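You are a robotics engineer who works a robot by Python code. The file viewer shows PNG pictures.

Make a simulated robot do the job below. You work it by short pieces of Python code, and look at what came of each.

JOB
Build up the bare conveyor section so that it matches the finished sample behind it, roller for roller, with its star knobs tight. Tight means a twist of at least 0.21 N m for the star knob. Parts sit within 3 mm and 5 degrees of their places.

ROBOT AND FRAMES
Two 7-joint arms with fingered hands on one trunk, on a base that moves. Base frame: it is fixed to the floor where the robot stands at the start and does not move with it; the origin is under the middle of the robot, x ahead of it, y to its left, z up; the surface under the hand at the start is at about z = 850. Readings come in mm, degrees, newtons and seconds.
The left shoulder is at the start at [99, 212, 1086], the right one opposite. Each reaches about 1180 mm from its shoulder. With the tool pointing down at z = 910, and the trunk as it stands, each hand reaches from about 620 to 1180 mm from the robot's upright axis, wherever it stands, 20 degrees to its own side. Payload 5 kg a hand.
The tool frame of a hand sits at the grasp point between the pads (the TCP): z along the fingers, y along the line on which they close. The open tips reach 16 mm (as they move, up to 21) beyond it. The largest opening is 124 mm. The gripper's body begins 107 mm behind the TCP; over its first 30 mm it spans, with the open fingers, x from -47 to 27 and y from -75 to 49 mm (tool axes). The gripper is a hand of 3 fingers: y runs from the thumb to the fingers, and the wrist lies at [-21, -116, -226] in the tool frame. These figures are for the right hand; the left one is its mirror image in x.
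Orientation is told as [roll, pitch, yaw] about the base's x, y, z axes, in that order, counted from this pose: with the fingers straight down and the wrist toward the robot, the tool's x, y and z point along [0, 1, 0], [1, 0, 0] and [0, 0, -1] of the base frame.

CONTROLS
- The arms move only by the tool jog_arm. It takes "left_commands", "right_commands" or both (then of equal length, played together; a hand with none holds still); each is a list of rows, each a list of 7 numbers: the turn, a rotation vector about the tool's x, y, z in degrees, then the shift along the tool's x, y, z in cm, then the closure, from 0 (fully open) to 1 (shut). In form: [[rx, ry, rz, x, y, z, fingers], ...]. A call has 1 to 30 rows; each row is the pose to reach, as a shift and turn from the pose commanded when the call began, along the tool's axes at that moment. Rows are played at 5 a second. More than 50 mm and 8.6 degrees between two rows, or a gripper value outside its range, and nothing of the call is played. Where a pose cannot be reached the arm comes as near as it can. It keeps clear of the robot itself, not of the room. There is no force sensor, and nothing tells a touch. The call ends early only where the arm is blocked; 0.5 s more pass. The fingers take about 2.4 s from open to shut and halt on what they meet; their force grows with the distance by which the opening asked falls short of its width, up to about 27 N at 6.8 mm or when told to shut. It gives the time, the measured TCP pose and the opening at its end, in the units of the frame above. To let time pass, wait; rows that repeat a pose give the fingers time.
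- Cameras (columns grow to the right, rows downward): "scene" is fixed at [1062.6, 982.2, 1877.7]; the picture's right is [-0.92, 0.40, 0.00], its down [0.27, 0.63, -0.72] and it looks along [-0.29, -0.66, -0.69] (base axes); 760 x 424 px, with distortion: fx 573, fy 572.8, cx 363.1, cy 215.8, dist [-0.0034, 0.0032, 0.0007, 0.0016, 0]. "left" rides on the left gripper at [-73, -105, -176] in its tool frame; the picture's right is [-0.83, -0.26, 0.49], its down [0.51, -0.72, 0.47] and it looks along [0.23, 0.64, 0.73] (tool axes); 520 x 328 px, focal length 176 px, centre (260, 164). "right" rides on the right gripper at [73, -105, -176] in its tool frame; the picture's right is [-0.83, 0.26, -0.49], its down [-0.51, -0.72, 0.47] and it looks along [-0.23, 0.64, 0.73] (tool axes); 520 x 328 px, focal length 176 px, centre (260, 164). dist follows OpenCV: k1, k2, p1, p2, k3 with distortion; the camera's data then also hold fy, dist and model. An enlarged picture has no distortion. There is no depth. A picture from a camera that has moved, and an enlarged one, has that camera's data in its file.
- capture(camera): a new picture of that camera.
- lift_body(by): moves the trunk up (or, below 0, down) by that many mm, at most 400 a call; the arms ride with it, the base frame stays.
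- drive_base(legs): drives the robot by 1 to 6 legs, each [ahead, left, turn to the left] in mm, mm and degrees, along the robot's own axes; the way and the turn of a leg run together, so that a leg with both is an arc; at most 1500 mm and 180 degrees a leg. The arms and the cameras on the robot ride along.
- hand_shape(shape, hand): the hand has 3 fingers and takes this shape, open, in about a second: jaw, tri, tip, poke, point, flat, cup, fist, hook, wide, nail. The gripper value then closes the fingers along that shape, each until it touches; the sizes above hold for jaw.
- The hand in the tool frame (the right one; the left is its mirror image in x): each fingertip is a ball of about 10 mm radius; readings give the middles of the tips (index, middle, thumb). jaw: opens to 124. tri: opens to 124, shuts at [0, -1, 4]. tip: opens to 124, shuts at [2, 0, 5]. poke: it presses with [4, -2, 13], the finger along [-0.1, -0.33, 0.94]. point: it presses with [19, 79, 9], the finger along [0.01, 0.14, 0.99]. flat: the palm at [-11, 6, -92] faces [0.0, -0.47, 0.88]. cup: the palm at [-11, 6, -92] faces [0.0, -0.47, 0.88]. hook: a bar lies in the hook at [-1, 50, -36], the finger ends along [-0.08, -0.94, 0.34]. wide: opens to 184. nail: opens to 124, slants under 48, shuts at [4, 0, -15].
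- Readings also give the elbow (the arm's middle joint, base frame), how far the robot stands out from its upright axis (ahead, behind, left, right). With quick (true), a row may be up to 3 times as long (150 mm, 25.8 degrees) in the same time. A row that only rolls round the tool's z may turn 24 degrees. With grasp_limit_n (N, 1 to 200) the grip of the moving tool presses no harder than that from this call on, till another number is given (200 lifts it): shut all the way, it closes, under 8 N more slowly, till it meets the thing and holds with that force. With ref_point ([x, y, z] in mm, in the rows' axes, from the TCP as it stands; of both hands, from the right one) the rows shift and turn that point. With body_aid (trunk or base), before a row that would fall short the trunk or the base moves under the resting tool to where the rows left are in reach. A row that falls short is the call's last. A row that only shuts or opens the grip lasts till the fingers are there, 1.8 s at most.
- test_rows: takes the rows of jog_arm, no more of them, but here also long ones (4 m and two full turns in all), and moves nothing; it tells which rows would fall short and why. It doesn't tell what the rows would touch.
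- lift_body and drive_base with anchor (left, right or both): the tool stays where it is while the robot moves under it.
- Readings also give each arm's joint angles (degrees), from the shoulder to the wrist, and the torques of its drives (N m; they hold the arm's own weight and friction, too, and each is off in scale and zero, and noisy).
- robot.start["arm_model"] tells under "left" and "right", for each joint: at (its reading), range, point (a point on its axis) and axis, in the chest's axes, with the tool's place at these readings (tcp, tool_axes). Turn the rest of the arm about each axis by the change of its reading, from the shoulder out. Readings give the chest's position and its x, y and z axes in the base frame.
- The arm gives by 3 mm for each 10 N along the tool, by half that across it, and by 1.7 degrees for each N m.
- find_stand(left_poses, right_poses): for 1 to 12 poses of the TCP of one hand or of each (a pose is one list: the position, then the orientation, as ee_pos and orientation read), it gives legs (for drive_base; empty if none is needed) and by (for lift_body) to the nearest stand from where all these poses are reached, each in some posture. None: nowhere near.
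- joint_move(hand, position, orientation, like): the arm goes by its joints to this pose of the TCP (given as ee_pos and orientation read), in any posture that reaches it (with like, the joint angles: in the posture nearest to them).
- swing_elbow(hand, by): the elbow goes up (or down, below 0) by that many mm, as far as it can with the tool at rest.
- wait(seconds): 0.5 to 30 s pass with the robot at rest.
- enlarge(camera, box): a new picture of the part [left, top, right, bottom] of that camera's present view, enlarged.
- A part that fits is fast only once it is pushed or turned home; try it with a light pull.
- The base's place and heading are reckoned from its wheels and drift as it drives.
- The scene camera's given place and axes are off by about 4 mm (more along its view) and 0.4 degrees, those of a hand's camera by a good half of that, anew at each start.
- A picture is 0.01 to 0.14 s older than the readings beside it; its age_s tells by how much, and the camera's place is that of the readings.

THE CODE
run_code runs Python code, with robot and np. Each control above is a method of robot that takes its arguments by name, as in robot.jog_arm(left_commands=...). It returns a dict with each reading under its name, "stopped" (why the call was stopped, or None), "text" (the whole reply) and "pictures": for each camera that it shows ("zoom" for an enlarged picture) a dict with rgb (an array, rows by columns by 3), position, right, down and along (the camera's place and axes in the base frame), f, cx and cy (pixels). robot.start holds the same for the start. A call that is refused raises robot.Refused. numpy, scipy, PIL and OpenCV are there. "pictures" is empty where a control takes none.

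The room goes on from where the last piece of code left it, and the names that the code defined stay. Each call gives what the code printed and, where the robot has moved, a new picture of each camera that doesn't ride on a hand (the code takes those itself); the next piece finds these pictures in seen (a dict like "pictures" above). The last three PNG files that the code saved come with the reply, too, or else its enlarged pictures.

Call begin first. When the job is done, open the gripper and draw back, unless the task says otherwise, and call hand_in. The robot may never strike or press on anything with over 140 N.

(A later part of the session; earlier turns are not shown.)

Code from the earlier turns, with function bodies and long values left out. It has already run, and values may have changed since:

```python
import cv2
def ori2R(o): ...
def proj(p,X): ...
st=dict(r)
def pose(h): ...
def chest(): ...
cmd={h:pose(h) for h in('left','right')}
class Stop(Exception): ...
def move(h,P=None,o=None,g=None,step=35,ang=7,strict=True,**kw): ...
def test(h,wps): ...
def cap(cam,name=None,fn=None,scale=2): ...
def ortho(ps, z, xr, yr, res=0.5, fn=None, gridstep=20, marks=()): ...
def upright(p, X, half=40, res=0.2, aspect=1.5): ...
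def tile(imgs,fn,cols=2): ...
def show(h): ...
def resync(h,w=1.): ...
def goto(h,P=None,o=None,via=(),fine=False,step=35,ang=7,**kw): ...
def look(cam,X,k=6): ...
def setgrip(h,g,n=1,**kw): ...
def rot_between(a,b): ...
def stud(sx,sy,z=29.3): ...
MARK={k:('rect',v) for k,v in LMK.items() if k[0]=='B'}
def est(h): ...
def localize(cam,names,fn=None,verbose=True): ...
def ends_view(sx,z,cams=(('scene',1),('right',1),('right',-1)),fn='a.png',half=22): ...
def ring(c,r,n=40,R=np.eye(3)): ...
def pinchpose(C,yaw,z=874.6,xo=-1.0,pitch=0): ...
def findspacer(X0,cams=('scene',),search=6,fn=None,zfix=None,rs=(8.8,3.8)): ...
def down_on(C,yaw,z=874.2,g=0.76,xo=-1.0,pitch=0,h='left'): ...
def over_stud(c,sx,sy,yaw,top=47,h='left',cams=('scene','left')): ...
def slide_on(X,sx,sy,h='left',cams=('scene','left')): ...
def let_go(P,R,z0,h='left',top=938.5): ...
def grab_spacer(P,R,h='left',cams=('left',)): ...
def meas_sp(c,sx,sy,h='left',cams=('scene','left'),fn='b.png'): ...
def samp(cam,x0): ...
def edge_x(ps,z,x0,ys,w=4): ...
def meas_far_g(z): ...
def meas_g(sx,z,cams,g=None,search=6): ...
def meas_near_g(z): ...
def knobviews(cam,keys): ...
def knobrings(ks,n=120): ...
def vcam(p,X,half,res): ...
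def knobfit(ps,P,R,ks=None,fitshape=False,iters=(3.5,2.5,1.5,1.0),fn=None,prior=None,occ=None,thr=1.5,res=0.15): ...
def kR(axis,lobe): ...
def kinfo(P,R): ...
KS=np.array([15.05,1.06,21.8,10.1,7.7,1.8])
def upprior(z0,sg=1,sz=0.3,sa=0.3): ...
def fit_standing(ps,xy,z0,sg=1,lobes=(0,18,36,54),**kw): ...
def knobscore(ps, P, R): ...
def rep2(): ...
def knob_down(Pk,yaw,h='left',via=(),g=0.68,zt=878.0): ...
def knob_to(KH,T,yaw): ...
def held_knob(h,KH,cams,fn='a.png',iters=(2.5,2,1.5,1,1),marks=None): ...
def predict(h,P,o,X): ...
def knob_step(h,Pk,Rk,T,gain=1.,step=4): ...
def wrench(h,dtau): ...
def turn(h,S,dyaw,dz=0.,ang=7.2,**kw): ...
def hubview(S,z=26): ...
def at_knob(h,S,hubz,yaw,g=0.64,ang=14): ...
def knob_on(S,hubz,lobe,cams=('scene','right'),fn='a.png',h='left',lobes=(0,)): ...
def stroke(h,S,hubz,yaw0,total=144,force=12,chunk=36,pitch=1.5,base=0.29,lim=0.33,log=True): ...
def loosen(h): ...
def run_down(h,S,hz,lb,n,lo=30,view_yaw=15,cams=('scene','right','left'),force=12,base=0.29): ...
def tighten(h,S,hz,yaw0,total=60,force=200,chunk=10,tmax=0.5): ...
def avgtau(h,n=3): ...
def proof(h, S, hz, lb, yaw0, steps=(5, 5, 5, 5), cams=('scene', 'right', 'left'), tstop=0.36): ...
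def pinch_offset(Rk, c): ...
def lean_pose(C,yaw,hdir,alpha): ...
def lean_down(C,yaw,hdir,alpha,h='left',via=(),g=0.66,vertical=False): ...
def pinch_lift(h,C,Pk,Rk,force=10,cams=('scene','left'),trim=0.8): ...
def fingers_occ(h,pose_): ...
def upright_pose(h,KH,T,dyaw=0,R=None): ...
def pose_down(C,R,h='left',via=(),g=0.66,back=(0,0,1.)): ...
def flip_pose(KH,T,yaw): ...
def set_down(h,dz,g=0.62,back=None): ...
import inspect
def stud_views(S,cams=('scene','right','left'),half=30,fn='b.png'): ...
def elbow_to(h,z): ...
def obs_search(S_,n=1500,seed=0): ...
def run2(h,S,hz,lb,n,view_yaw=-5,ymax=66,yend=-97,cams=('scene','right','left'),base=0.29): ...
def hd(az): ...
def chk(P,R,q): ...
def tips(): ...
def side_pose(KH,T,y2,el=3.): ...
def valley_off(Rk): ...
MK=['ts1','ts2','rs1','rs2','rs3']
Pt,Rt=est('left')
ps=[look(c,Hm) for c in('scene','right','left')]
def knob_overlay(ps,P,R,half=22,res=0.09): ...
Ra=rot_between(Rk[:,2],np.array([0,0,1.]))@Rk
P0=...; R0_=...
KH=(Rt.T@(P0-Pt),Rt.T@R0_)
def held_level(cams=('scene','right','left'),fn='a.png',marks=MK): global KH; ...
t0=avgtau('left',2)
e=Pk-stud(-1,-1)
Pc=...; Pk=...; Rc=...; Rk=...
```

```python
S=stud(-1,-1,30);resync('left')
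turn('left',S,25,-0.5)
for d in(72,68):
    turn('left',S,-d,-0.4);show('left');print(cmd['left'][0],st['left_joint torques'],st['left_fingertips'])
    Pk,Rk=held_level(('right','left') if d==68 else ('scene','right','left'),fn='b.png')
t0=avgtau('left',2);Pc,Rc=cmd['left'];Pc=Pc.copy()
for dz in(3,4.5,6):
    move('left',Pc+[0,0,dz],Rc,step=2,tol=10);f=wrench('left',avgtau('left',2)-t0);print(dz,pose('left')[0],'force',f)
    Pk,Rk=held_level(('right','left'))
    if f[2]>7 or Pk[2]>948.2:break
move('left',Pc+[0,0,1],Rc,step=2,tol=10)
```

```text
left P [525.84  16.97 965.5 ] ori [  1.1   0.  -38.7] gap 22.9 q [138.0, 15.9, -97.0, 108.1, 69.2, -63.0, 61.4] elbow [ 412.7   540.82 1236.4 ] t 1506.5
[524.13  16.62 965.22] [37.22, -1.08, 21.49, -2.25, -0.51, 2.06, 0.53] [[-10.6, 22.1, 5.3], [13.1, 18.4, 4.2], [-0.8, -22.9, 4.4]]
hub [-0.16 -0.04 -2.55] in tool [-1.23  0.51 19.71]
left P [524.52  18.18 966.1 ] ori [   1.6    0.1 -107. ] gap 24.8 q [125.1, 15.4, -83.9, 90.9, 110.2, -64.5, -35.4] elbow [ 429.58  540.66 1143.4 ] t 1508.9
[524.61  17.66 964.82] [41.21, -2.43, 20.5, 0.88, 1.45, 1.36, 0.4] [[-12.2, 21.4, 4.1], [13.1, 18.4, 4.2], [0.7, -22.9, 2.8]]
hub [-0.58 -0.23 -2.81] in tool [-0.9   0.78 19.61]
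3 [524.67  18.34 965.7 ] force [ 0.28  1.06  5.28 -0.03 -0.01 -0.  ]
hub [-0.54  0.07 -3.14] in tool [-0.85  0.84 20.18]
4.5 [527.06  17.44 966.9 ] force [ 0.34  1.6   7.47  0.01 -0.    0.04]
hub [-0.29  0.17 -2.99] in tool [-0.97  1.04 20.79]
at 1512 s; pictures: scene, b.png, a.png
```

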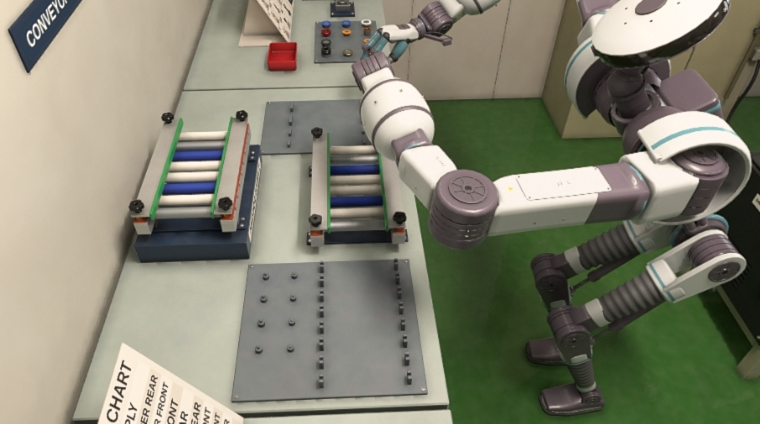

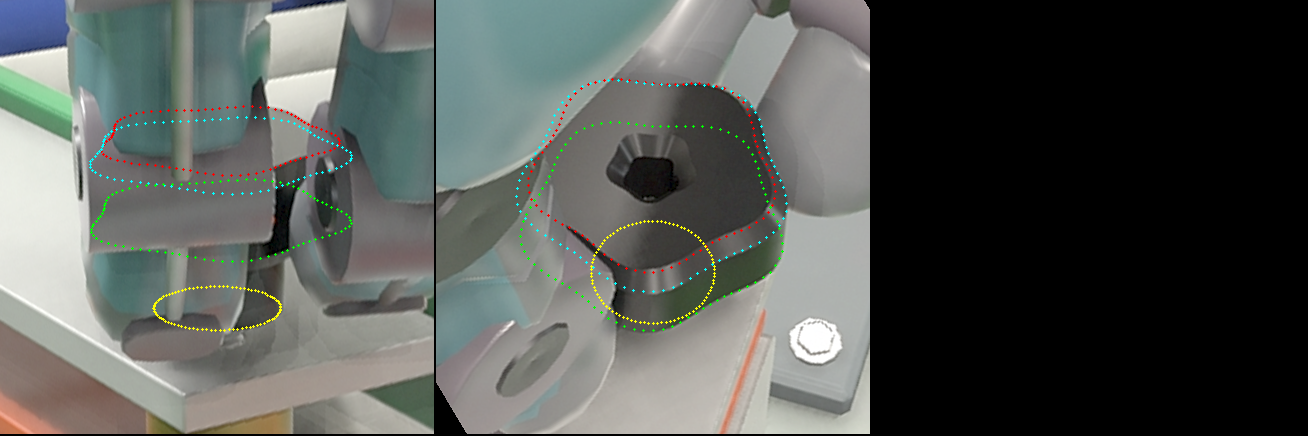

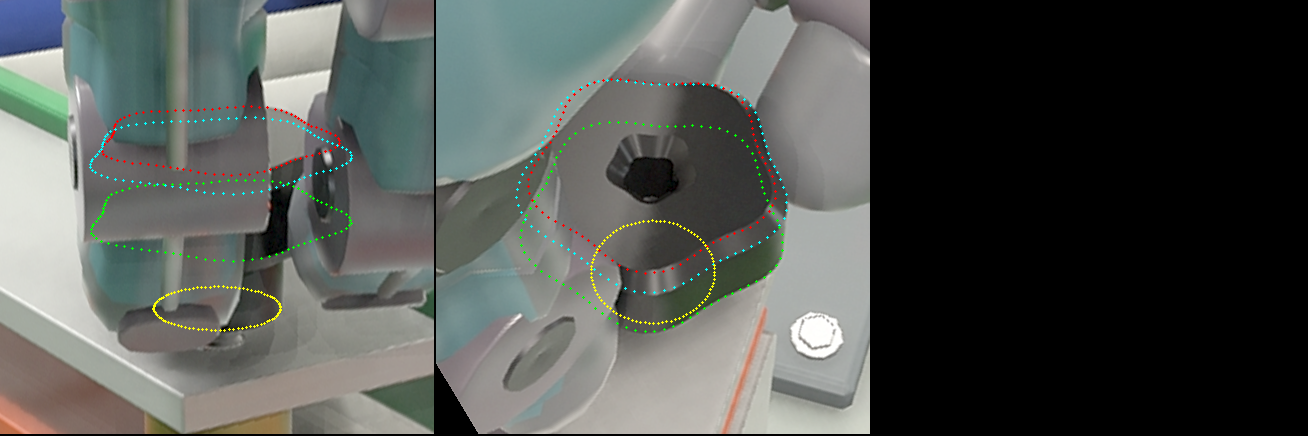

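```python
loosen('left');at_knob('left',S,946.7,8)
hz,lb=knob_on(S,946.6,-105%72,('scene','right','left'),lobes=(0,18,36,54));lb%=72
hz,lb,hit=run2('left',S,hz,lb,4,view_yaw=8,ymax=62,yend=-108);show('left');print(hz,lb,hit)
```

```text
knob hub [ -0.26  -0.02 946.35] lobe 103.9 score 1.26
['0.27', '34: t7 0.19 lag -0.3 gap 25.1', '68: t7 0.29 lag -0.4 gap 23.6', '102: t7 0.30 lag -0.5 gap 24.0', '136: t7 0.43 lag -0.3 gap 24.6'] [[-12.2, 20.5, 5.3], [12.7, 20.2, 5.7], [0.0, -23.6, 3.8]]
knob hub [ -0.29  -0.01 945.97] lobe 42.7 score 1.27
   start 32 turn 136 slip 2.8
['0.24', '36: t7 0.28 lag -0.1 gap 24.8', '72: t7 0.02 lag -0.0 gap 24.4', '108: t7 0.04 lag -0.1 gap 24.4', '144: t7 0.03 lag 0.1 gap 24.7'] [[-12.1, 20.1, 4.4], [12.9, 20.6, 4.8], [-0.3, -23.5, 3.7]]
knob hub [ -0.21  -0.06 945.71] lobe 43.9 score 1.24
   start 43 turn 144 slip 1.2
['0.27', '36: t7 0.32 lag -0.3 gap 24.2', '72: t7 0.23 lag -0.5 gap 22.9', '108: t7 0.16 lag -0.4 gap 24.9', '144: t7 0.15 lag -0.3 gap 25.0'] [[-12.4, 20.4, 5.8], [11.9, 21.6, 4.5], [-0.9, -22.9, 2.5]]
knob hub [ -0.21  -0.05 945.28] lobe 45.7 score 1.27
   start 44 turn 144 slip 1.8
['0.33', '36: t7 0.36 lag -0.4 gap 24.2', '72: t7 0.24 lag -0.3 gap 24.1', '108: t7 0.21 lag -0.3 gap 24.0', '144: t7 0.25 lag -0.3 gap 24.0'] [[-12.4, 21.0, 5.1], [12.6, 20.6, 4.8], [-0.6, -22.6, 4.4]]
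knob hub [ -0.01   0.25 945.2 ] lobe 48.1 score 1.25
   start 46 turn 144 slip 2.4
left P [524.95  17.91 965.8 ] ori [-0.3 -0.1  8.1] gap 43.6 q [140.5, 5.4, -102.1, 104.8, 68.8, -86.6, 109.5] elbow [ 414.28  454.66 1293.  ] t 1578.2
945.2008740733476 48.147889907903824 False
at 1578 s; pictures: scene, a.png
```

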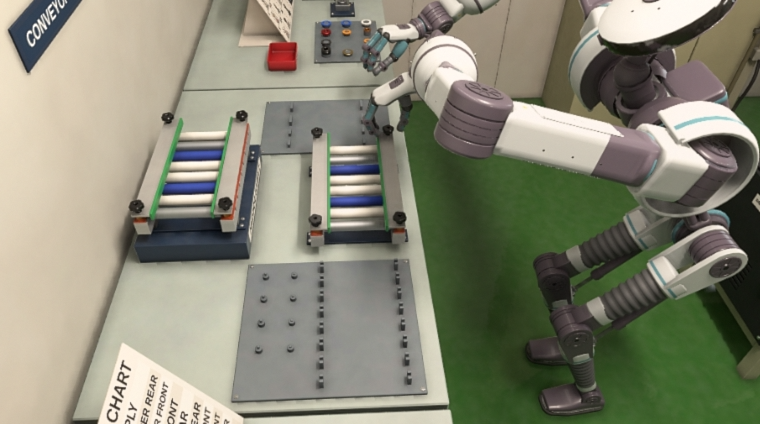

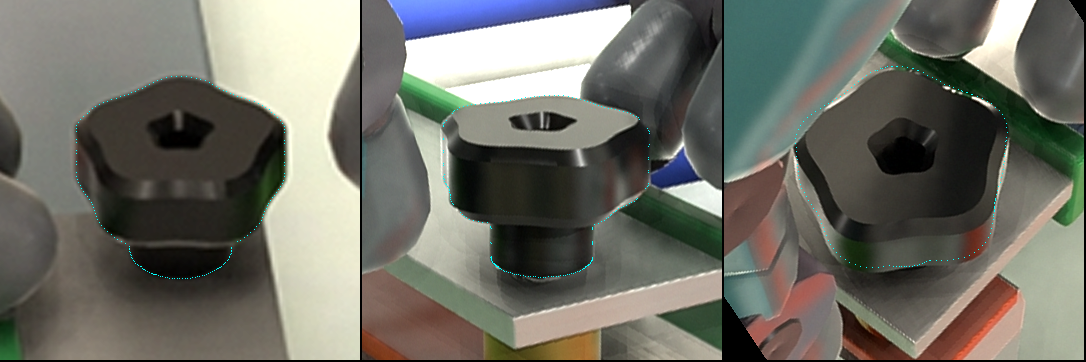

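```python
print(chest()[0]);show('right')
at_knob('left',S,hz+3,8);elbow_to('left',1230)
hz,lb,hit=run2('left',S,hz,lb,4,view_yaw=8,ymax=62,yend=-108);show('left');print(hz,lb,hit,chest()[0])
if not hit:
    at_knob('left',S,hz+3,8);elbow_to('left',1230)
    hz,lb,hit=run2('left',S,hz,lb,3,view_yaw=8,ymax=62,yend=-108);show('left');print(hz,lb,hit,chest()[0])
```

```text
[ -62.29  234.55 1162.3 ]
right P [ 555.23 -241.78 1001.6 ] ori [  4.  -42.   23.8] gap 12.2 q [32.3, 114.8, -28.7, 113.7, -106.9, -27.3, -151.2] elbow [ -11.66 -420.83 1339.9 ] t 1578.2
left P [525.57  17.4  970.8 ] ori [0.1 0.3 8. ] gap 43.6 q [132.6, 6.3, -94.6, 104.2, 63.4, -94.3, 105.4] elbow [ 426.14  461.15 1234.5 ] t 1580.3
['0.22', '36: t7 0.32 lag -0.3 gap 22.7', '72: t7 0.15 lag 0.1 gap 22.8', '108: t7 0.06 lag -0.2 gap 22.8', '144: t7 0.08 lag -0.4 gap 21.2'] [[-12.7, 21.3, 5.0], [11.8, 19.9, 4.9], [0.2, -21.1, 3.8]]
knob hub [ -0.27  -0.04 944.5 ] lobe 48.5 score 1.31
   start 48 turn 144 slip 0.4
['0.29', '36: t7 0.27 lag -0.2 gap 23.6', '72: t7 0.08 lag 0.1 gap 21.1', '108: t7 0.12 lag -0.3 gap 20.9', '144: t7 0.00 lag -0.3 gap 21.3'] [[-13.6, 20.0, 4.7], [11.3, 21.8, 4.8], [0.3, -22.4, 3.3]]
knob hub [ -0.29   0.1  944.21] lobe 49.9 score 1.28
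   start 48 turn 144 slip 1.4
['0.37', '36: t7 0.19 lag 0.1 gap 23.2', '72: t7 0.20 lag -0.1 gap 24.5', '108: t7 0.26 lag -0.0 gap 25.0', '144: t7 0.27 lag -0.0 gap 24.3'] [[-12.9, 21.0, 5.0], [12.7, 20.5, 3.7], [0.1, -21.2, 3.2]]
knob hub [ -0.29   0.11 943.89] lobe 53.4 score 1.35
   start 50 turn 144 slip 3.5
['0.24', '36: t7 0.12 lag -0.0 gap 19.8', '72: t7 -0.02 lag 0.1 gap 20.1', '108: t7 0.02 lag 0.3 gap 20.7', '144: t7 -0.06 lag -0.0 gap 21.3'] [[-12.8, 18.8, 4.6], [12.4, 19.2, 5.1], [-1.5, -23.1, 2.9]]
knob hub [ -0.11   0.28 943.74] lobe 55.3 score 1.12
   start 53 turn 144 slip 1.8
left P [524.08  15.98 965.  ] ori [0.  0.  8.2] gap 45.1 q [140.4, 5.0, -102.4, 104.5, 68.8, -86.5, 109.5] elbow [ 415.26  454.61 1293.3 ] t 1641.6
943.7404970175834 55.2870238984389 True [ -61.56  232.37 1163.9 ]
at 1642 s; pictures: scene, a.png
```

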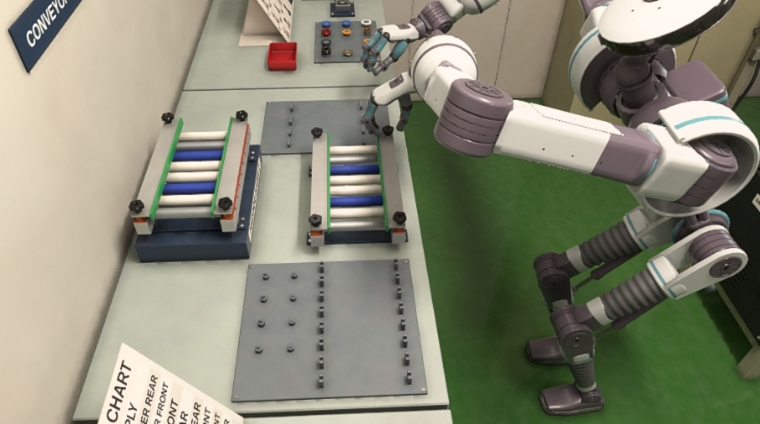

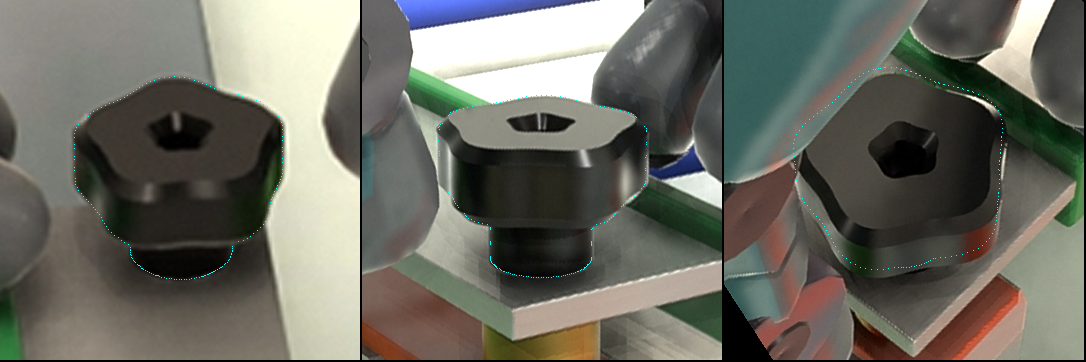

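```python
at_knob('left',S,hz+3,8);elbow_to('left',1230)
for i in range(4):
    l_prev=lb;h_prev=hz
    hz,lb,hit=run2('left',S,hz,lb,1,view_yaw=8,ymax=64,yend=-108,cams=('scene','right'))
    if hit and hz<943.25:break
show('left');print(hz,lb,hit)
```

```text
left P [522.44  15.24 967.9 ] ori [ 0.2 -0.4  8.1] gap 45.1 q [133.5, 6.1, -94.5, 104.6, 63.5, -94.9, 105.8] elbow [ 426.93  461.88 1231.  ] t 1643.8
['0.29', '36: t7 0.23 lag -0.3 gap 20.4', '72: t7 0.20 lag 0.0 gap 21.1', '108: t7 0.30 lag -0.2 gap 22.6', '144: t7 0.28 lag 0.1 gap 22.2'] [[-13.3, 21.2, 5.5], [12.6, 21.4, 5.2], [-1.2, -22.7, 2.8]]
knob hub [ -0.23   0.34 943.28] lobe 58.2 score 0.89
   start 55 turn 144 slip 3.0
['0.23', '38: t7 0.26 lag -0.0 gap 23.2', '76: t7 0.16 lag -0.0 gap 22.5', '114: t7 -0.02 lag -0.0 gap 23.1', '152: t7 0.12 lag 0.2 gap 21.9'] [[-13.8, 19.5, 6.2], [12.8, 20.3, 4.0], [-0.7, -23.5, 2.5]]
knob hub [ -0.28   0.2  942.85] lobe 63.7 score 0.81
   start 58 turn 152 slip 13.4
left P [524.33  16.18 965.8 ] ori [-0.2 -0.2  8.3] gap 45.5 q [141.9, 4.7, -103.9, 104.6, 69.9, -85.0, 110.3] elbow [ 411.46  449.73 1302.9 ] t 1675.5
942.8464057873825 63.66611954280996 True
at 1675 s; pictures: scene, a.png
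```

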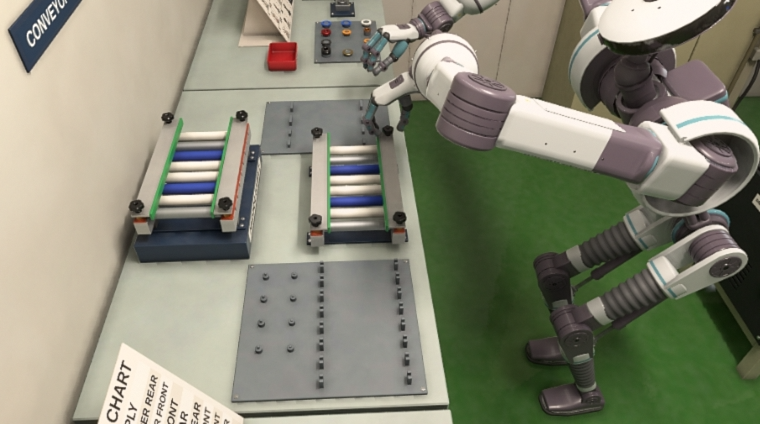

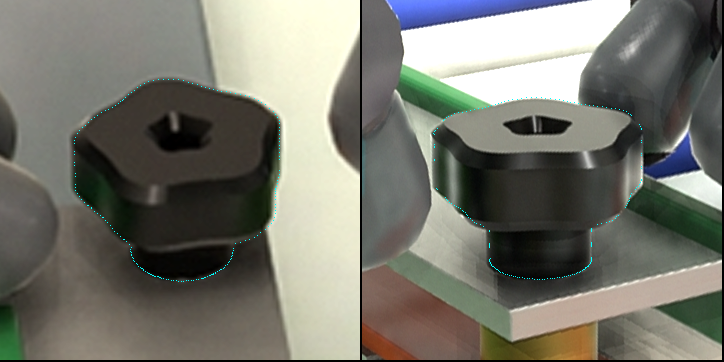

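```python
at_knob('left',S,hz+3,8);elbow_to('left',1220)
tighten('left',S,hz,lb)
at_knob('left',S,hz,8)
l0=lb;hz,lb=knob_on(S,hz,lb,('scene','right'),lobes=(0,-18,-36,-54));print(l0,lb)
lb=(lb+20)%72-20
hz,lb=proof('left',S,942.9,lb,lb+5,steps=(5,4,4,4,4,4,4),cams=('scene','right'));print(hz,lb)
```

```text
left P [522.88  17.44 969.4 ] ori [ 0.2 -0.3  8.2] gap 45.5 q [132.8, 6.2, -93.8, 104.6, 62.9, -95.6, 105.5] elbow [ 428.77  462.69 1231.8 ] t 1677.9
free [38.9   4.42 17.74 -3.58 -0.87 -0.86  0.26] closed [38.34, 3.64, 18.53, -2.88, -0.57, -0.72, 0.25] 22.5
10 [-1.21, -0.49, 0.17] lag 0.4 21.9 [-13.2  20.1  13.5  20.1  -3.3 -21.1]
20 [-1.13, -0.51, -0.01] lag 0.4 21.9 [-13.2  20.1  13.5  20.1  -3.3 -21.1]
30 [-1.04, -0.9, 0.03] lag 0.3 21.9 [-11.7  19.9  13.5  20.1  -2.8 -22.1]
40 [-1.41, -1.05, -0.03] lag 0.5 22.3 [-11.7  19.9  13.5  20.1  -1.6 -21.7]
50 [-1.38, -0.27, -0.05] lag 0.4 22.1 [-11.7  19.9  13.5  20.1   0.1 -22.1]
60 [-1.0, -0.65, -0.05] lag 0.4 22.1 [-11.7  19.9  13.5  20.1   0.1 -22.1]
[array([37.15,  3.64, 18.25, -3.77, -1.  , -0.65, -0.05])] [array([37.42,  4.44, 18.69, -4.84, -1.33, -0.12,  0.24]), array([37.75,  4.11, 18.69, -4.81, -1.36, -0.12,  0.27]), array([37.68,  3.98, 18.59, -4.61, -1.3 , -0.11,  0.26])]
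wrench [-1.78  2.5   0.38  0.08 -0.08 -0.16]
knob hub [ -0.28   0.1  942.76] lobe 79.0 score 0.70
63.66611954280996 78.98276448027016
turned 0 force [0.49 0.46 1.35] twist 0.05 knob hub [ -0.44   0.06 942.77] lobe 8.4 score 0.46
turned 5 force [1.09 0.92 0.65] twist 0.09 knob hub [ -0.57   0.21 942.83] lobe 10.8 score 0.45
turned 9 force [ 0.58 -0.34  0.02] twist 0.22 knob hub [ -0.49   0.28 942.84] lobe 9.7 score 0.49
turned 13 force [ 0.51 -0.82  0.37] twist 0.38 knob hub [ -0.32   0.21 942.83] lobe 6.2 score 0.52
knob hub [ -0.41   0.21 942.74] lobe 7.2 score 0.72
942.7407658630714 7.160077642645916
at 1713 s; pictures: scene, a.png
```

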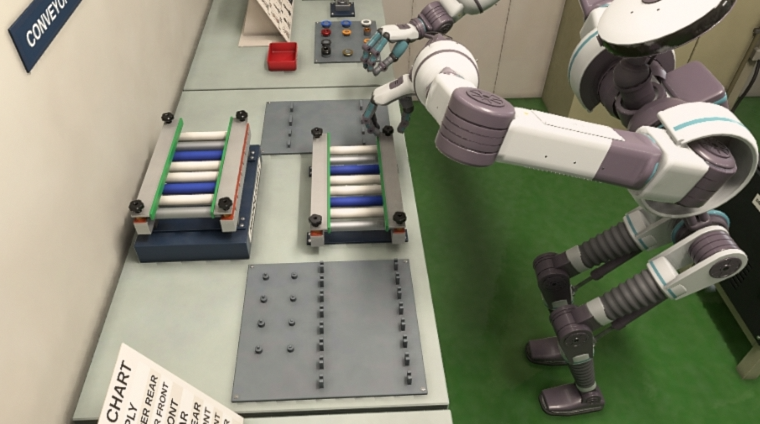

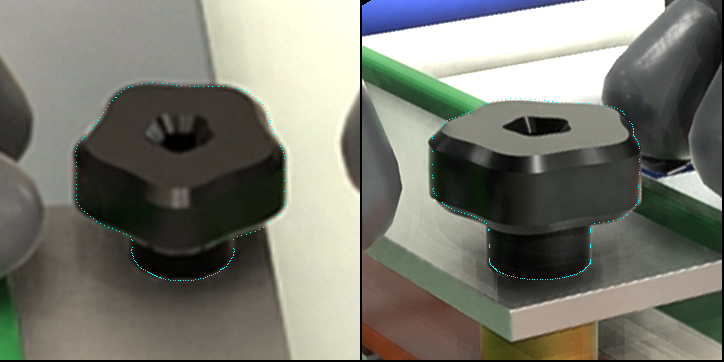

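```python
hz,lb=proof('left',S,942.8,lb,lb+5,steps=(6,5,4,4,4,4),cams=('scene','right'),tstop=0.52);print(hz,lb)
```

```text
turned 0 force [-0.32  0.71  0.3 ] twist 0.02 knob hub [ -0.37   0.07 942.79] lobe 7.0 score 0.50
turned 6 force [-0.35 -0.22  0.68] twist 0.22 knob hub [ -0.4    0.18 942.78] lobe 8.9 score 0.50
turned 11 force [-0.25 -1.15  0.09] twist 0.28 knob hub [ -0.39   0.24 942.83] lobe 7.8 score 0.54
turned 15 force [-0.07 -0.5   0.6 ] twist 0.43 knob hub [ -0.44   0.29 942.82] lobe 6.7 score 0.51
turned 19 force [0.11 0.99 2.45] twist 0.40 knob hub [ -0.34   0.12 942.75] lobe 0.1 score 0.65
turned 23 force [ 0.95 -0.36  2.94] twist 0.45 knob hub [ -0.45   0.15 942.71] lobe -1.0 score 0.65
turned 27 force [4.06 1.28 2.46] twist 0.48 knob hub [ -0.28   0.06 942.64] lobe -7.4 score 0.63
knob hub [ -0.19  -0.03 942.56] lobe -7.0 score 0.85
942.5610906763761 -7.027147793951184
at 1737 s; pictures: scene, a.png
```

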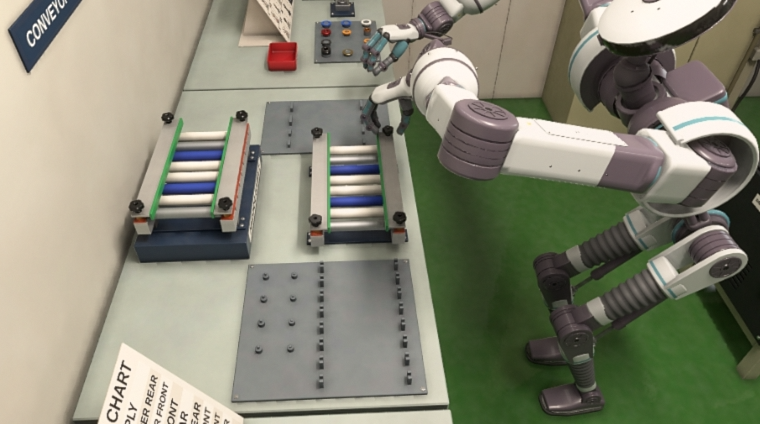

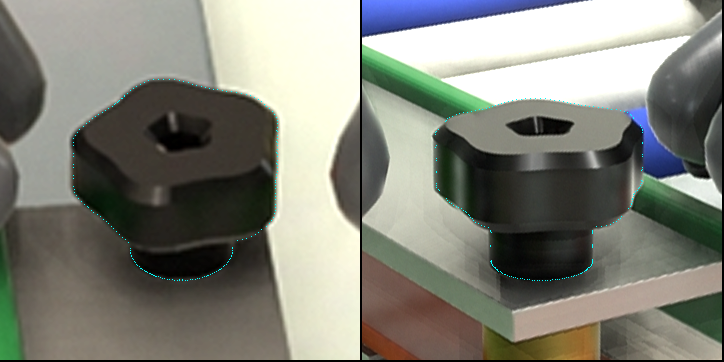

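```python
resync('left');Pc,Rc=cmd['left'];move('left',[Pc[0],Pc[1],1035],Rc,tol=10)
S=stud(-1,1,30);R=ori2R([0,0,13])
goto('left',[S[0],S[1],995],R,via=[([S[0],S[1],1035],R)],fine=True);show('left')
hz,lb=knob_on(S,942.9,7.4,('scene','left'),fn='b.png')
move('left',[S[0],S[1],972],R,step=8)
hz,lb=proof('left',S,942.9,lb,lb+5,steps=(6,5,4,4,4),cams=('scene','left'),tstop=0.46);print(hz,lb)
```

```text
left P [520.79 360.8  994.7 ] ori [ 0.1 -0.2 12.9] gap 45.3 q [144.9, 47.8, -105.6, 129.0, 64.8, -84.1, 95.9] elbow [ 278.86  774.8  1276.9 ] t 1741.3
knob hub [ -0.03  -0.83 942.08] lobe 8.1 score 0.92
turned 0 force [-2.5  -2.34  1.39] twist 0.01 knob hub [  0.07  -0.32 942.63] lobe 7.4 score 0.74
turned 6 force [-3.32 -4.15  2.22] twist 0.14 knob hub [  0.07  -0.25 942.75] lobe 7.9 score 0.71
turned 11 force [-3.92 -4.2   2.37] twist 0.13 knob hub [  0.12  -0.12 942.88] lobe 7.4 score 0.73
turned 15 force [-3.23 -3.88  1.67] twist 0.33 knob hub [  0.09  -0.25 942.71] lobe 6.5 score 0.70
turned 19 force [-2.79 -3.08  3.52] twist 0.44 knob hub [  0.1   -0.1  942.92] lobe 7.3 score 0.69
turned 23 force [-2.87 -3.87  1.82] twist 0.53 knob hub [  0.07  -0.17 942.83] lobe 0.1 score 0.81
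knob hub [  0.04  -0.19 942.68] lobe -0.6 score 1.05
942.6751506104205 -0.5824739240841664
at 1765 s; pictures: scene, b.png, a.png
```

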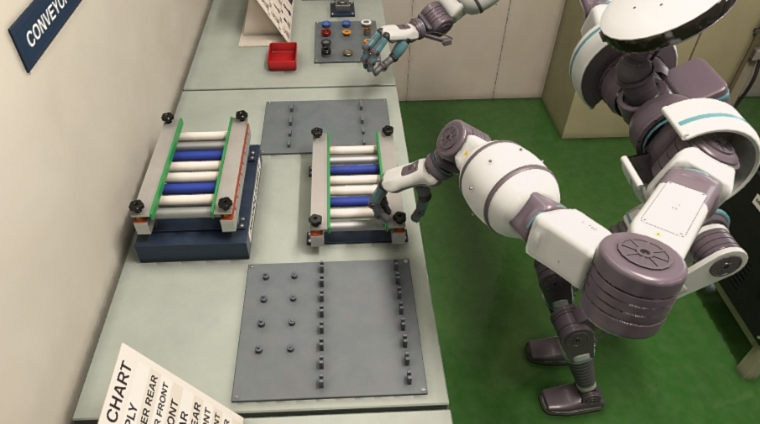

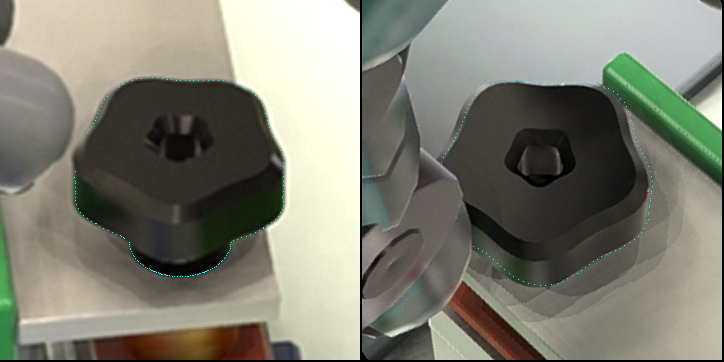

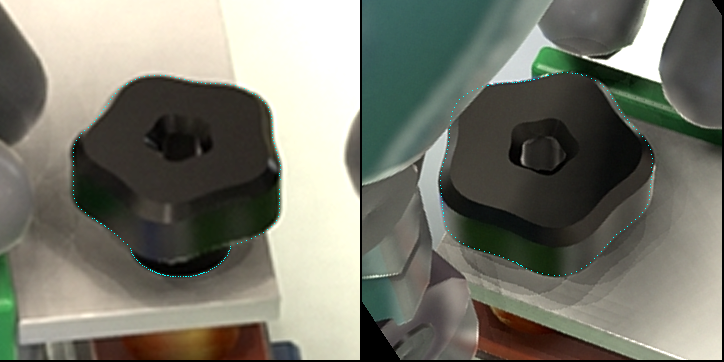

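```python
resync('left');Pc,Rc=cmd['left'];move('left',[Pc[0],Pc[1],1025],Rc,tol=10)
S=stud(1,1,30);R=ori2R([0,0,5])
goto('left',[S[0],S[1],995],R,via=[([S[0],S[1],1025],R)],fine=True);show('left')
hz,lb=knob_on(S,942.7,0,('scene','left'),fn='b.png',lobes=(0,18,36,54));lb=(lb+30)%72-30;print(lb)
move('left',[S[0],S[1],972],R,step=8)
hz,lb=proof('left',S,942.8,lb,lb+5,steps=(6,5,4,4,4),cams=('scene','left'),tstop=0.40);print(hz,lb)
```

```text
left P [715.33 362.42 994.3 ] ori [ 0.2 -0.2  4.9] gap 45.0 q [139.4, 39.5, -105.9, 99.3, 66.8, -68.1, 71.1] elbow [ 331.41  723.84 1264.4 ] t 1769.4
knob hub [ -0.03  -0.79 942.21] lobe -2.3 score 1.14
-2.327612974047149
turned 0 force [-0.66  0.85  0.55] twist -0.01 knob hub [  0.05  -0.47 942.61] lobe -2.0 score 0.87
turned 6 force [ 0.19 -0.47 -0.02] twist 0.05 knob hub [  0.09  -0.41 942.7 ] lobe -0.2 score 0.80
turned 11 force [ 1.8  -1.57  0.52] twist 0.06 knob hub [  0.05  -0.35 942.8 ] lobe -1.6 score 0.75
turned 15 force [-0.44 -3.04 -1.01] twist 0.30 knob hub [  0.07  -0.3  942.87] lobe -1.7 score 0.72
turned 19 force [ 0.13 -2.63  0.01] twist 0.48 knob hub [  0.06  -0.28 942.85] lobe -5.1 score 0.72
knob hub [  0.    -0.35 942.73] lobe -6.7 score 1.16
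942.7290405186354 -6.712802602609716
at 1790 s; pictures: scene, b.png, a.png
```

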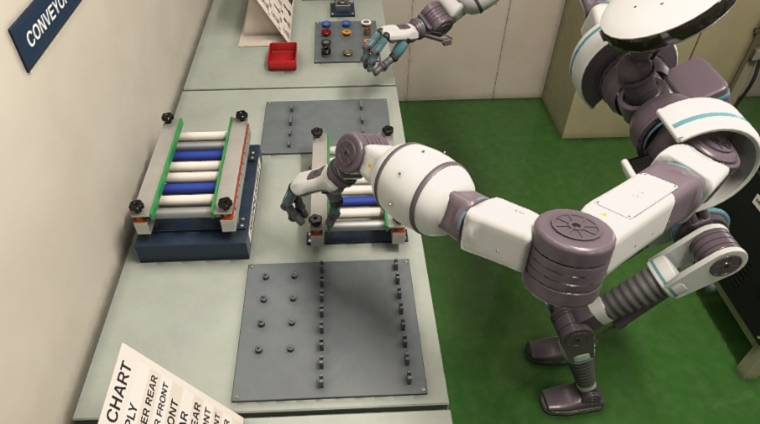

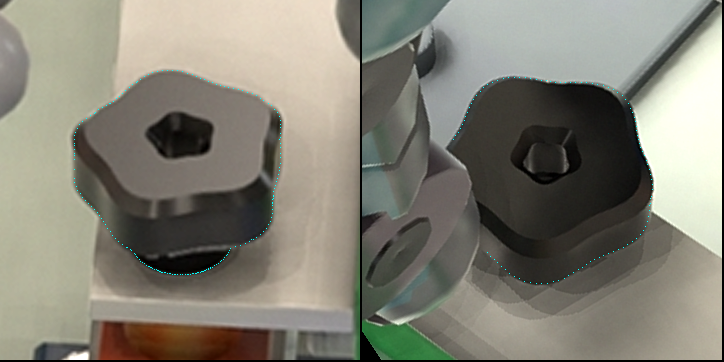

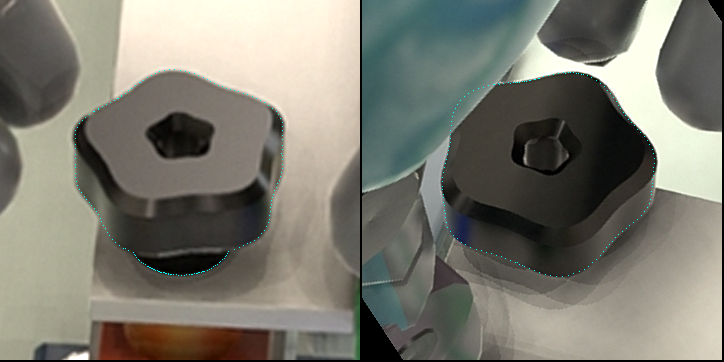

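```python
resync('left');Pc,Rc=cmd['left'];move('left',[Pc[0],Pc[1],1060],Rc,tol=10)
goto('left',[600,560,1080],[0,-10,0]);show('left')
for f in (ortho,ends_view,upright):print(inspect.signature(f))
r=robot.enlarge(camera='scene',box=[115,95,425,265]);print(r['text'][:200])
from PIL import Image
Image.fromarray(r['pictures']['zoom']['rgb']).save('z.png')
p=cap('left',fn='l.png');p=cap('right',fn='r.png')
```

```text
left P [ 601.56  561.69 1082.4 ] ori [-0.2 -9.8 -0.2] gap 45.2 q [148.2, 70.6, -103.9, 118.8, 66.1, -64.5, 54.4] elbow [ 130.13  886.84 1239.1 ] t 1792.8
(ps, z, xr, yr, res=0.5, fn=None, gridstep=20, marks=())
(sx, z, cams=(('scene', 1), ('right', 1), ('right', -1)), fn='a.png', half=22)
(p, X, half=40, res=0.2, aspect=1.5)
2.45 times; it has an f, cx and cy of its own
at 1793 s; pictures: scene, z.png, l.png, r.png
```

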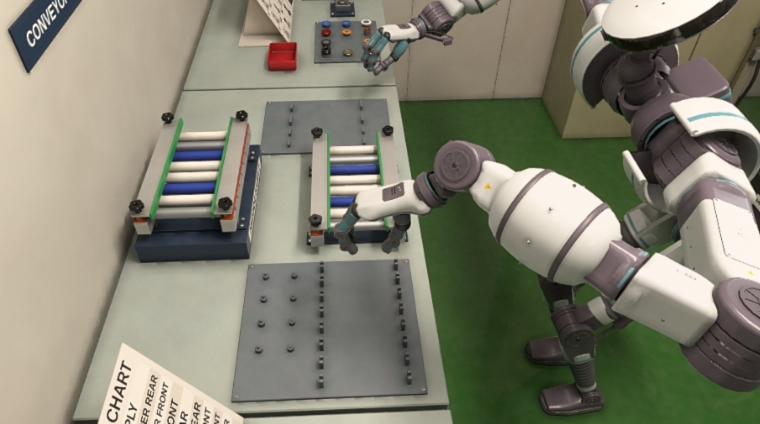

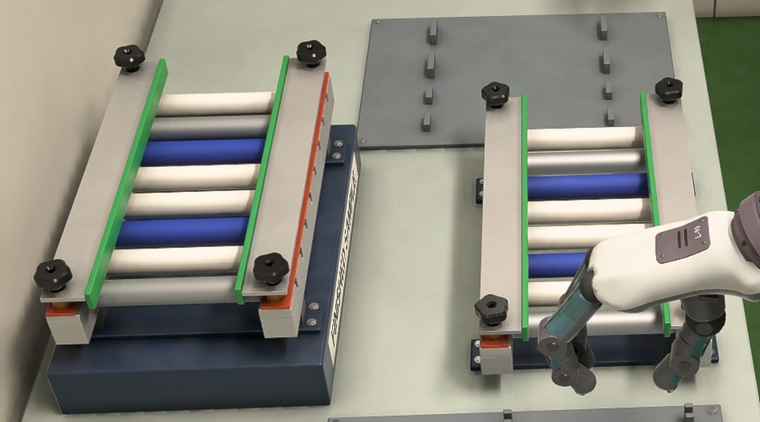

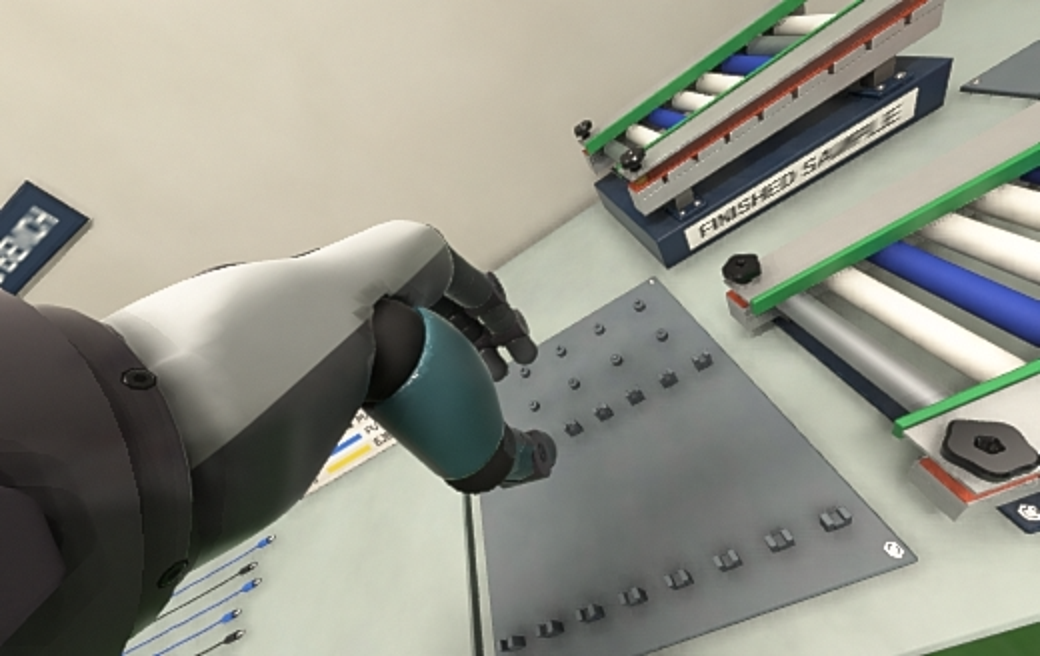

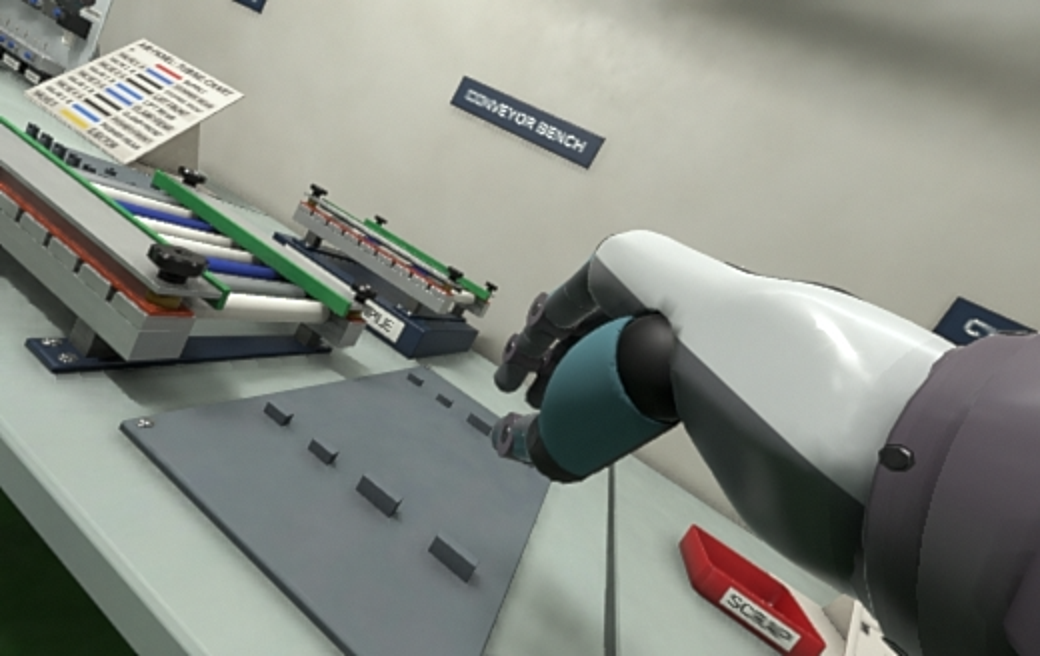

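```python
goto('left',[520,760,1080],[0,-10,0]);setgrip('left',0,2,tol=10,grasp_limit_n=200);show('left')
ims=[]
for box in ([115,100,275,265],[280,100,440,265]):
    r=robot.enlarge(camera='scene',box=box);ims.append(cv2.resize(r['pictures']['zoom']['rgb'],(640,660),interpolation=cv2.INTER_CUBIC))
tile(ims,'z.png',2)
# model overlay of rail plates, strips and rollers on the built section
def box_edges(c0,c1,hw,ext,z):
    a=(c1-c0)/np.linalg.norm(c1-c0);n=np.array([a[1],-a[0],0]);pts=[c0-a*ext+n*hw[0],c1+a*ext+n*hw[0],c1+a*ext+n*hw[1],c0-a*ext+n*hw[1]];return np.array([[p[0],p[1],z] for p in pts])
ims=[]
localize('right',MK,verbose=False)
for sx,sy,cam in((1,1,'scene'),(-1,1,'scene'),(1,-1,'scene'),(-1,-1,'scene'),(1,-1,'right'),(-1,-1,'right')):
    X=stud(sx,sy,18);p=look(cam,X,6 if cam=='scene' else 4);ims.append(np.clip(vcam(p,X,48,0.24)['rgb']*1.15,0,255).astype(np.uint8))
tile(ims,'a.png',3)
ims=[]
for box in ([122,190,172,240],[200,190,250,240]):
    r=robot.enlarge(camera='scene',box=box);ims.append(cv2.resize(r['pictures']['zoom']['rgb'],(400,400),interpolation=cv2.INTER_CUBIC))
tile(ims,'b.png',2)
```

```text
left P [ 520.47  758.71 1076.4 ] ori [ 0.2 -9.8 -0. ] gap 114.8 q [145.3, 92.7, -96.8, 116.6, 75.9, -62.4, 27.3] elbow [ -33.84  922.76 1163.7 ] t 1800.1
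at 1809 s; pictures: scene, z.png, a.png, b.png
```

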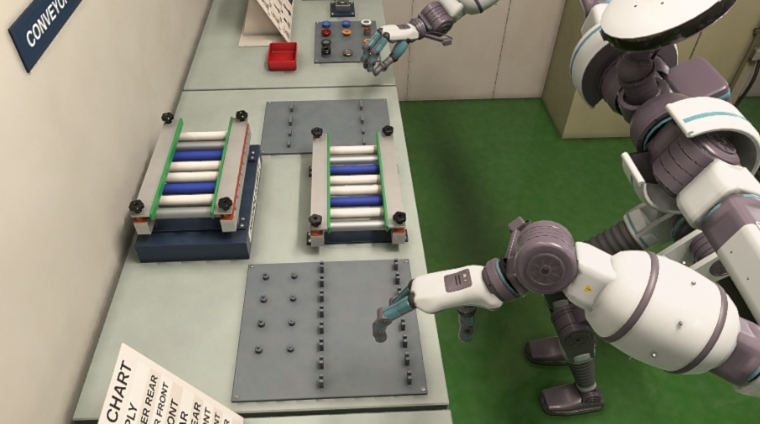

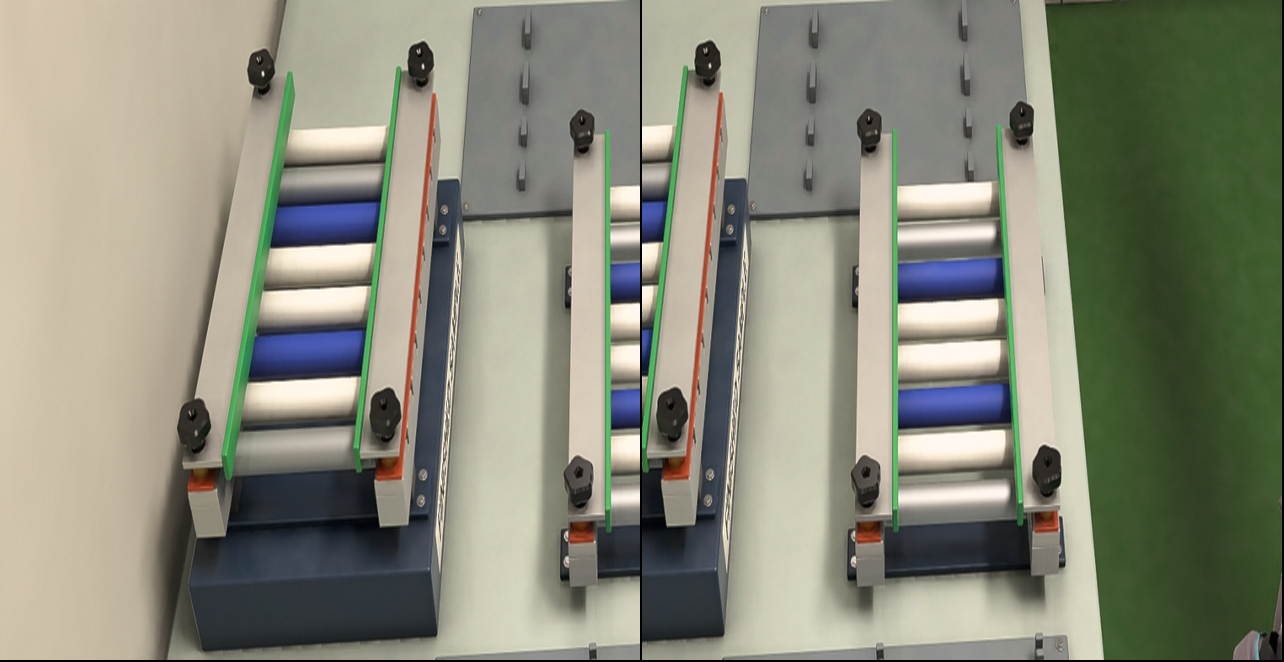

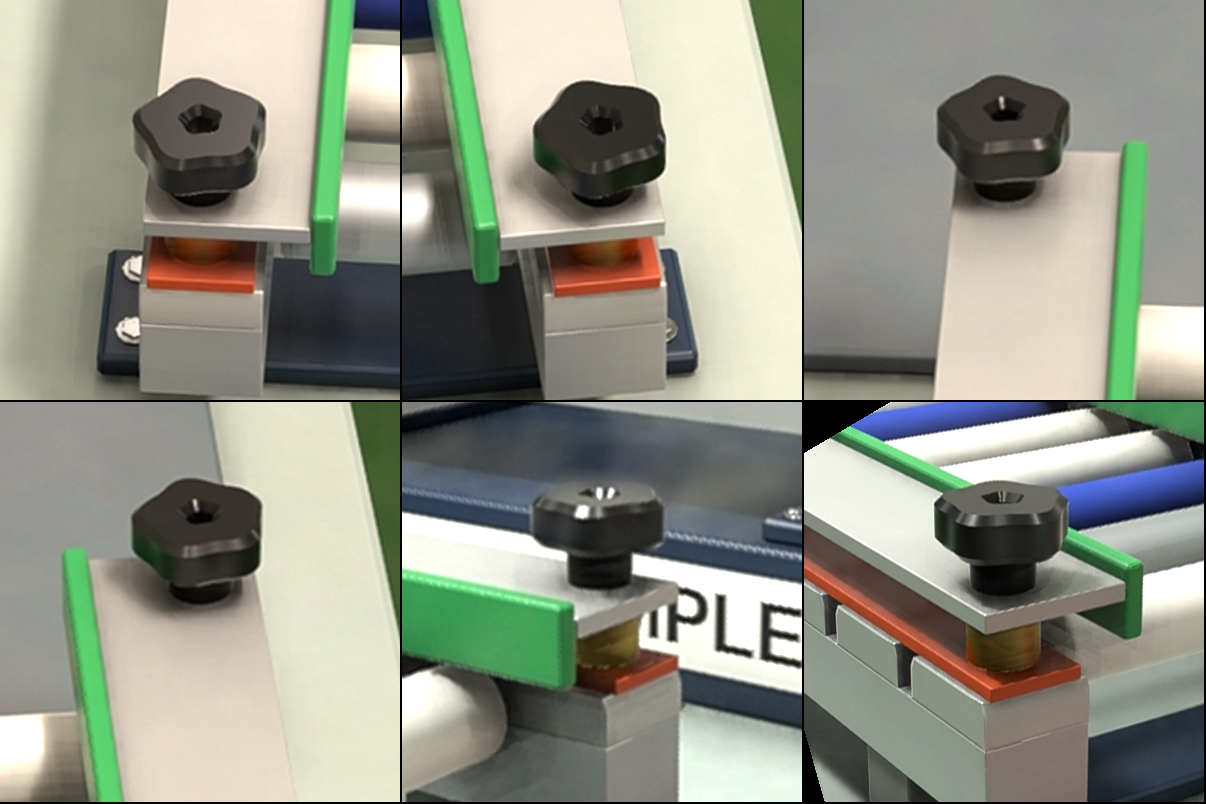

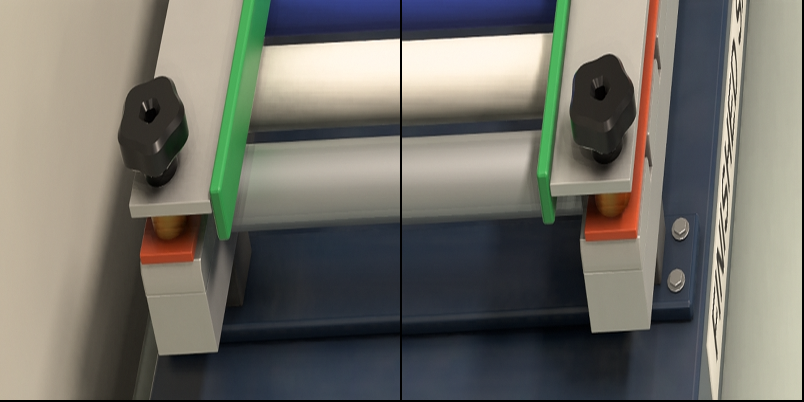

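```python
resync('right');Pr,Rr=cmd['right']
test('right',[(Pr+[-20,-20,70],Rr)])
try:
    move('right',Pr+[-20,-20,70],Rr,step=15,tol=12)
except Stop as e: print('stop',e)
resync('right');setgrip('right',0,2,tol=12,grasp_limit_n=200);show('right');show('left')
print(st['left_finger_gap'],st['right_finger_gap'])
# rollers: expected outline from the slot marks, drawn on the scene picture
X=np.array([620,190,915.]);p=look('scene',X,2)
v=vcam(p,X,175,0.35);im=v['rgb'].astype(np.uint8).copy()
for k in range(-4,4):
    a=(MARK['Bn%d'%k][1]+MARK['Bn%d'%(k+1)][1])/2;b=(MARK['Bf%d'%k][1]+MARK['Bf%d'%(k+1)][1])/2
    if k==-4: print(a,b)
for k in range(-4,5):
    for nm in('Bn','Bf'):
        q=proj(v,MARK['%s%d'%(nm,k)][1]);cv2.circle(im,(int(q[0]),int(q[1])),2,(255,0,255),-1)
Image.fromarray(im).save('z.png')
p=cap('scene',fn='s.png')
```

```text
every row is in reach
right fingertips at the last pose, as now bent (base frame): [[418.0, -425.0, 1077.0], [420.0, -449.0, 1076.0], [393.0, -438.0, 1055.0]]
right P [ 535.52 -266.06 1069.9 ] ori [  4.  -41.9  23.8] gap 123.9 q [35.2, 124.0, -33.4, 113.9, -108.7, -33.5, -142.6] elbow [ -29.79 -389.23 1410.5 ] t 1817.2
left P [ 520.47  758.71 1076.4 ] ori [ 0.3 -9.9  0.1] gap 114.8 q [145.3, 92.6, -96.7, 116.6, 75.9, -62.5, 27.2] elbow [ -36.54  923.66 1162.7 ] t 1817.2
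114.8 123.9
[525.93  41.74 919.99] [717.75  43.98 919.99]
at 1819 s; pictures: scene, z.png, s.png
```

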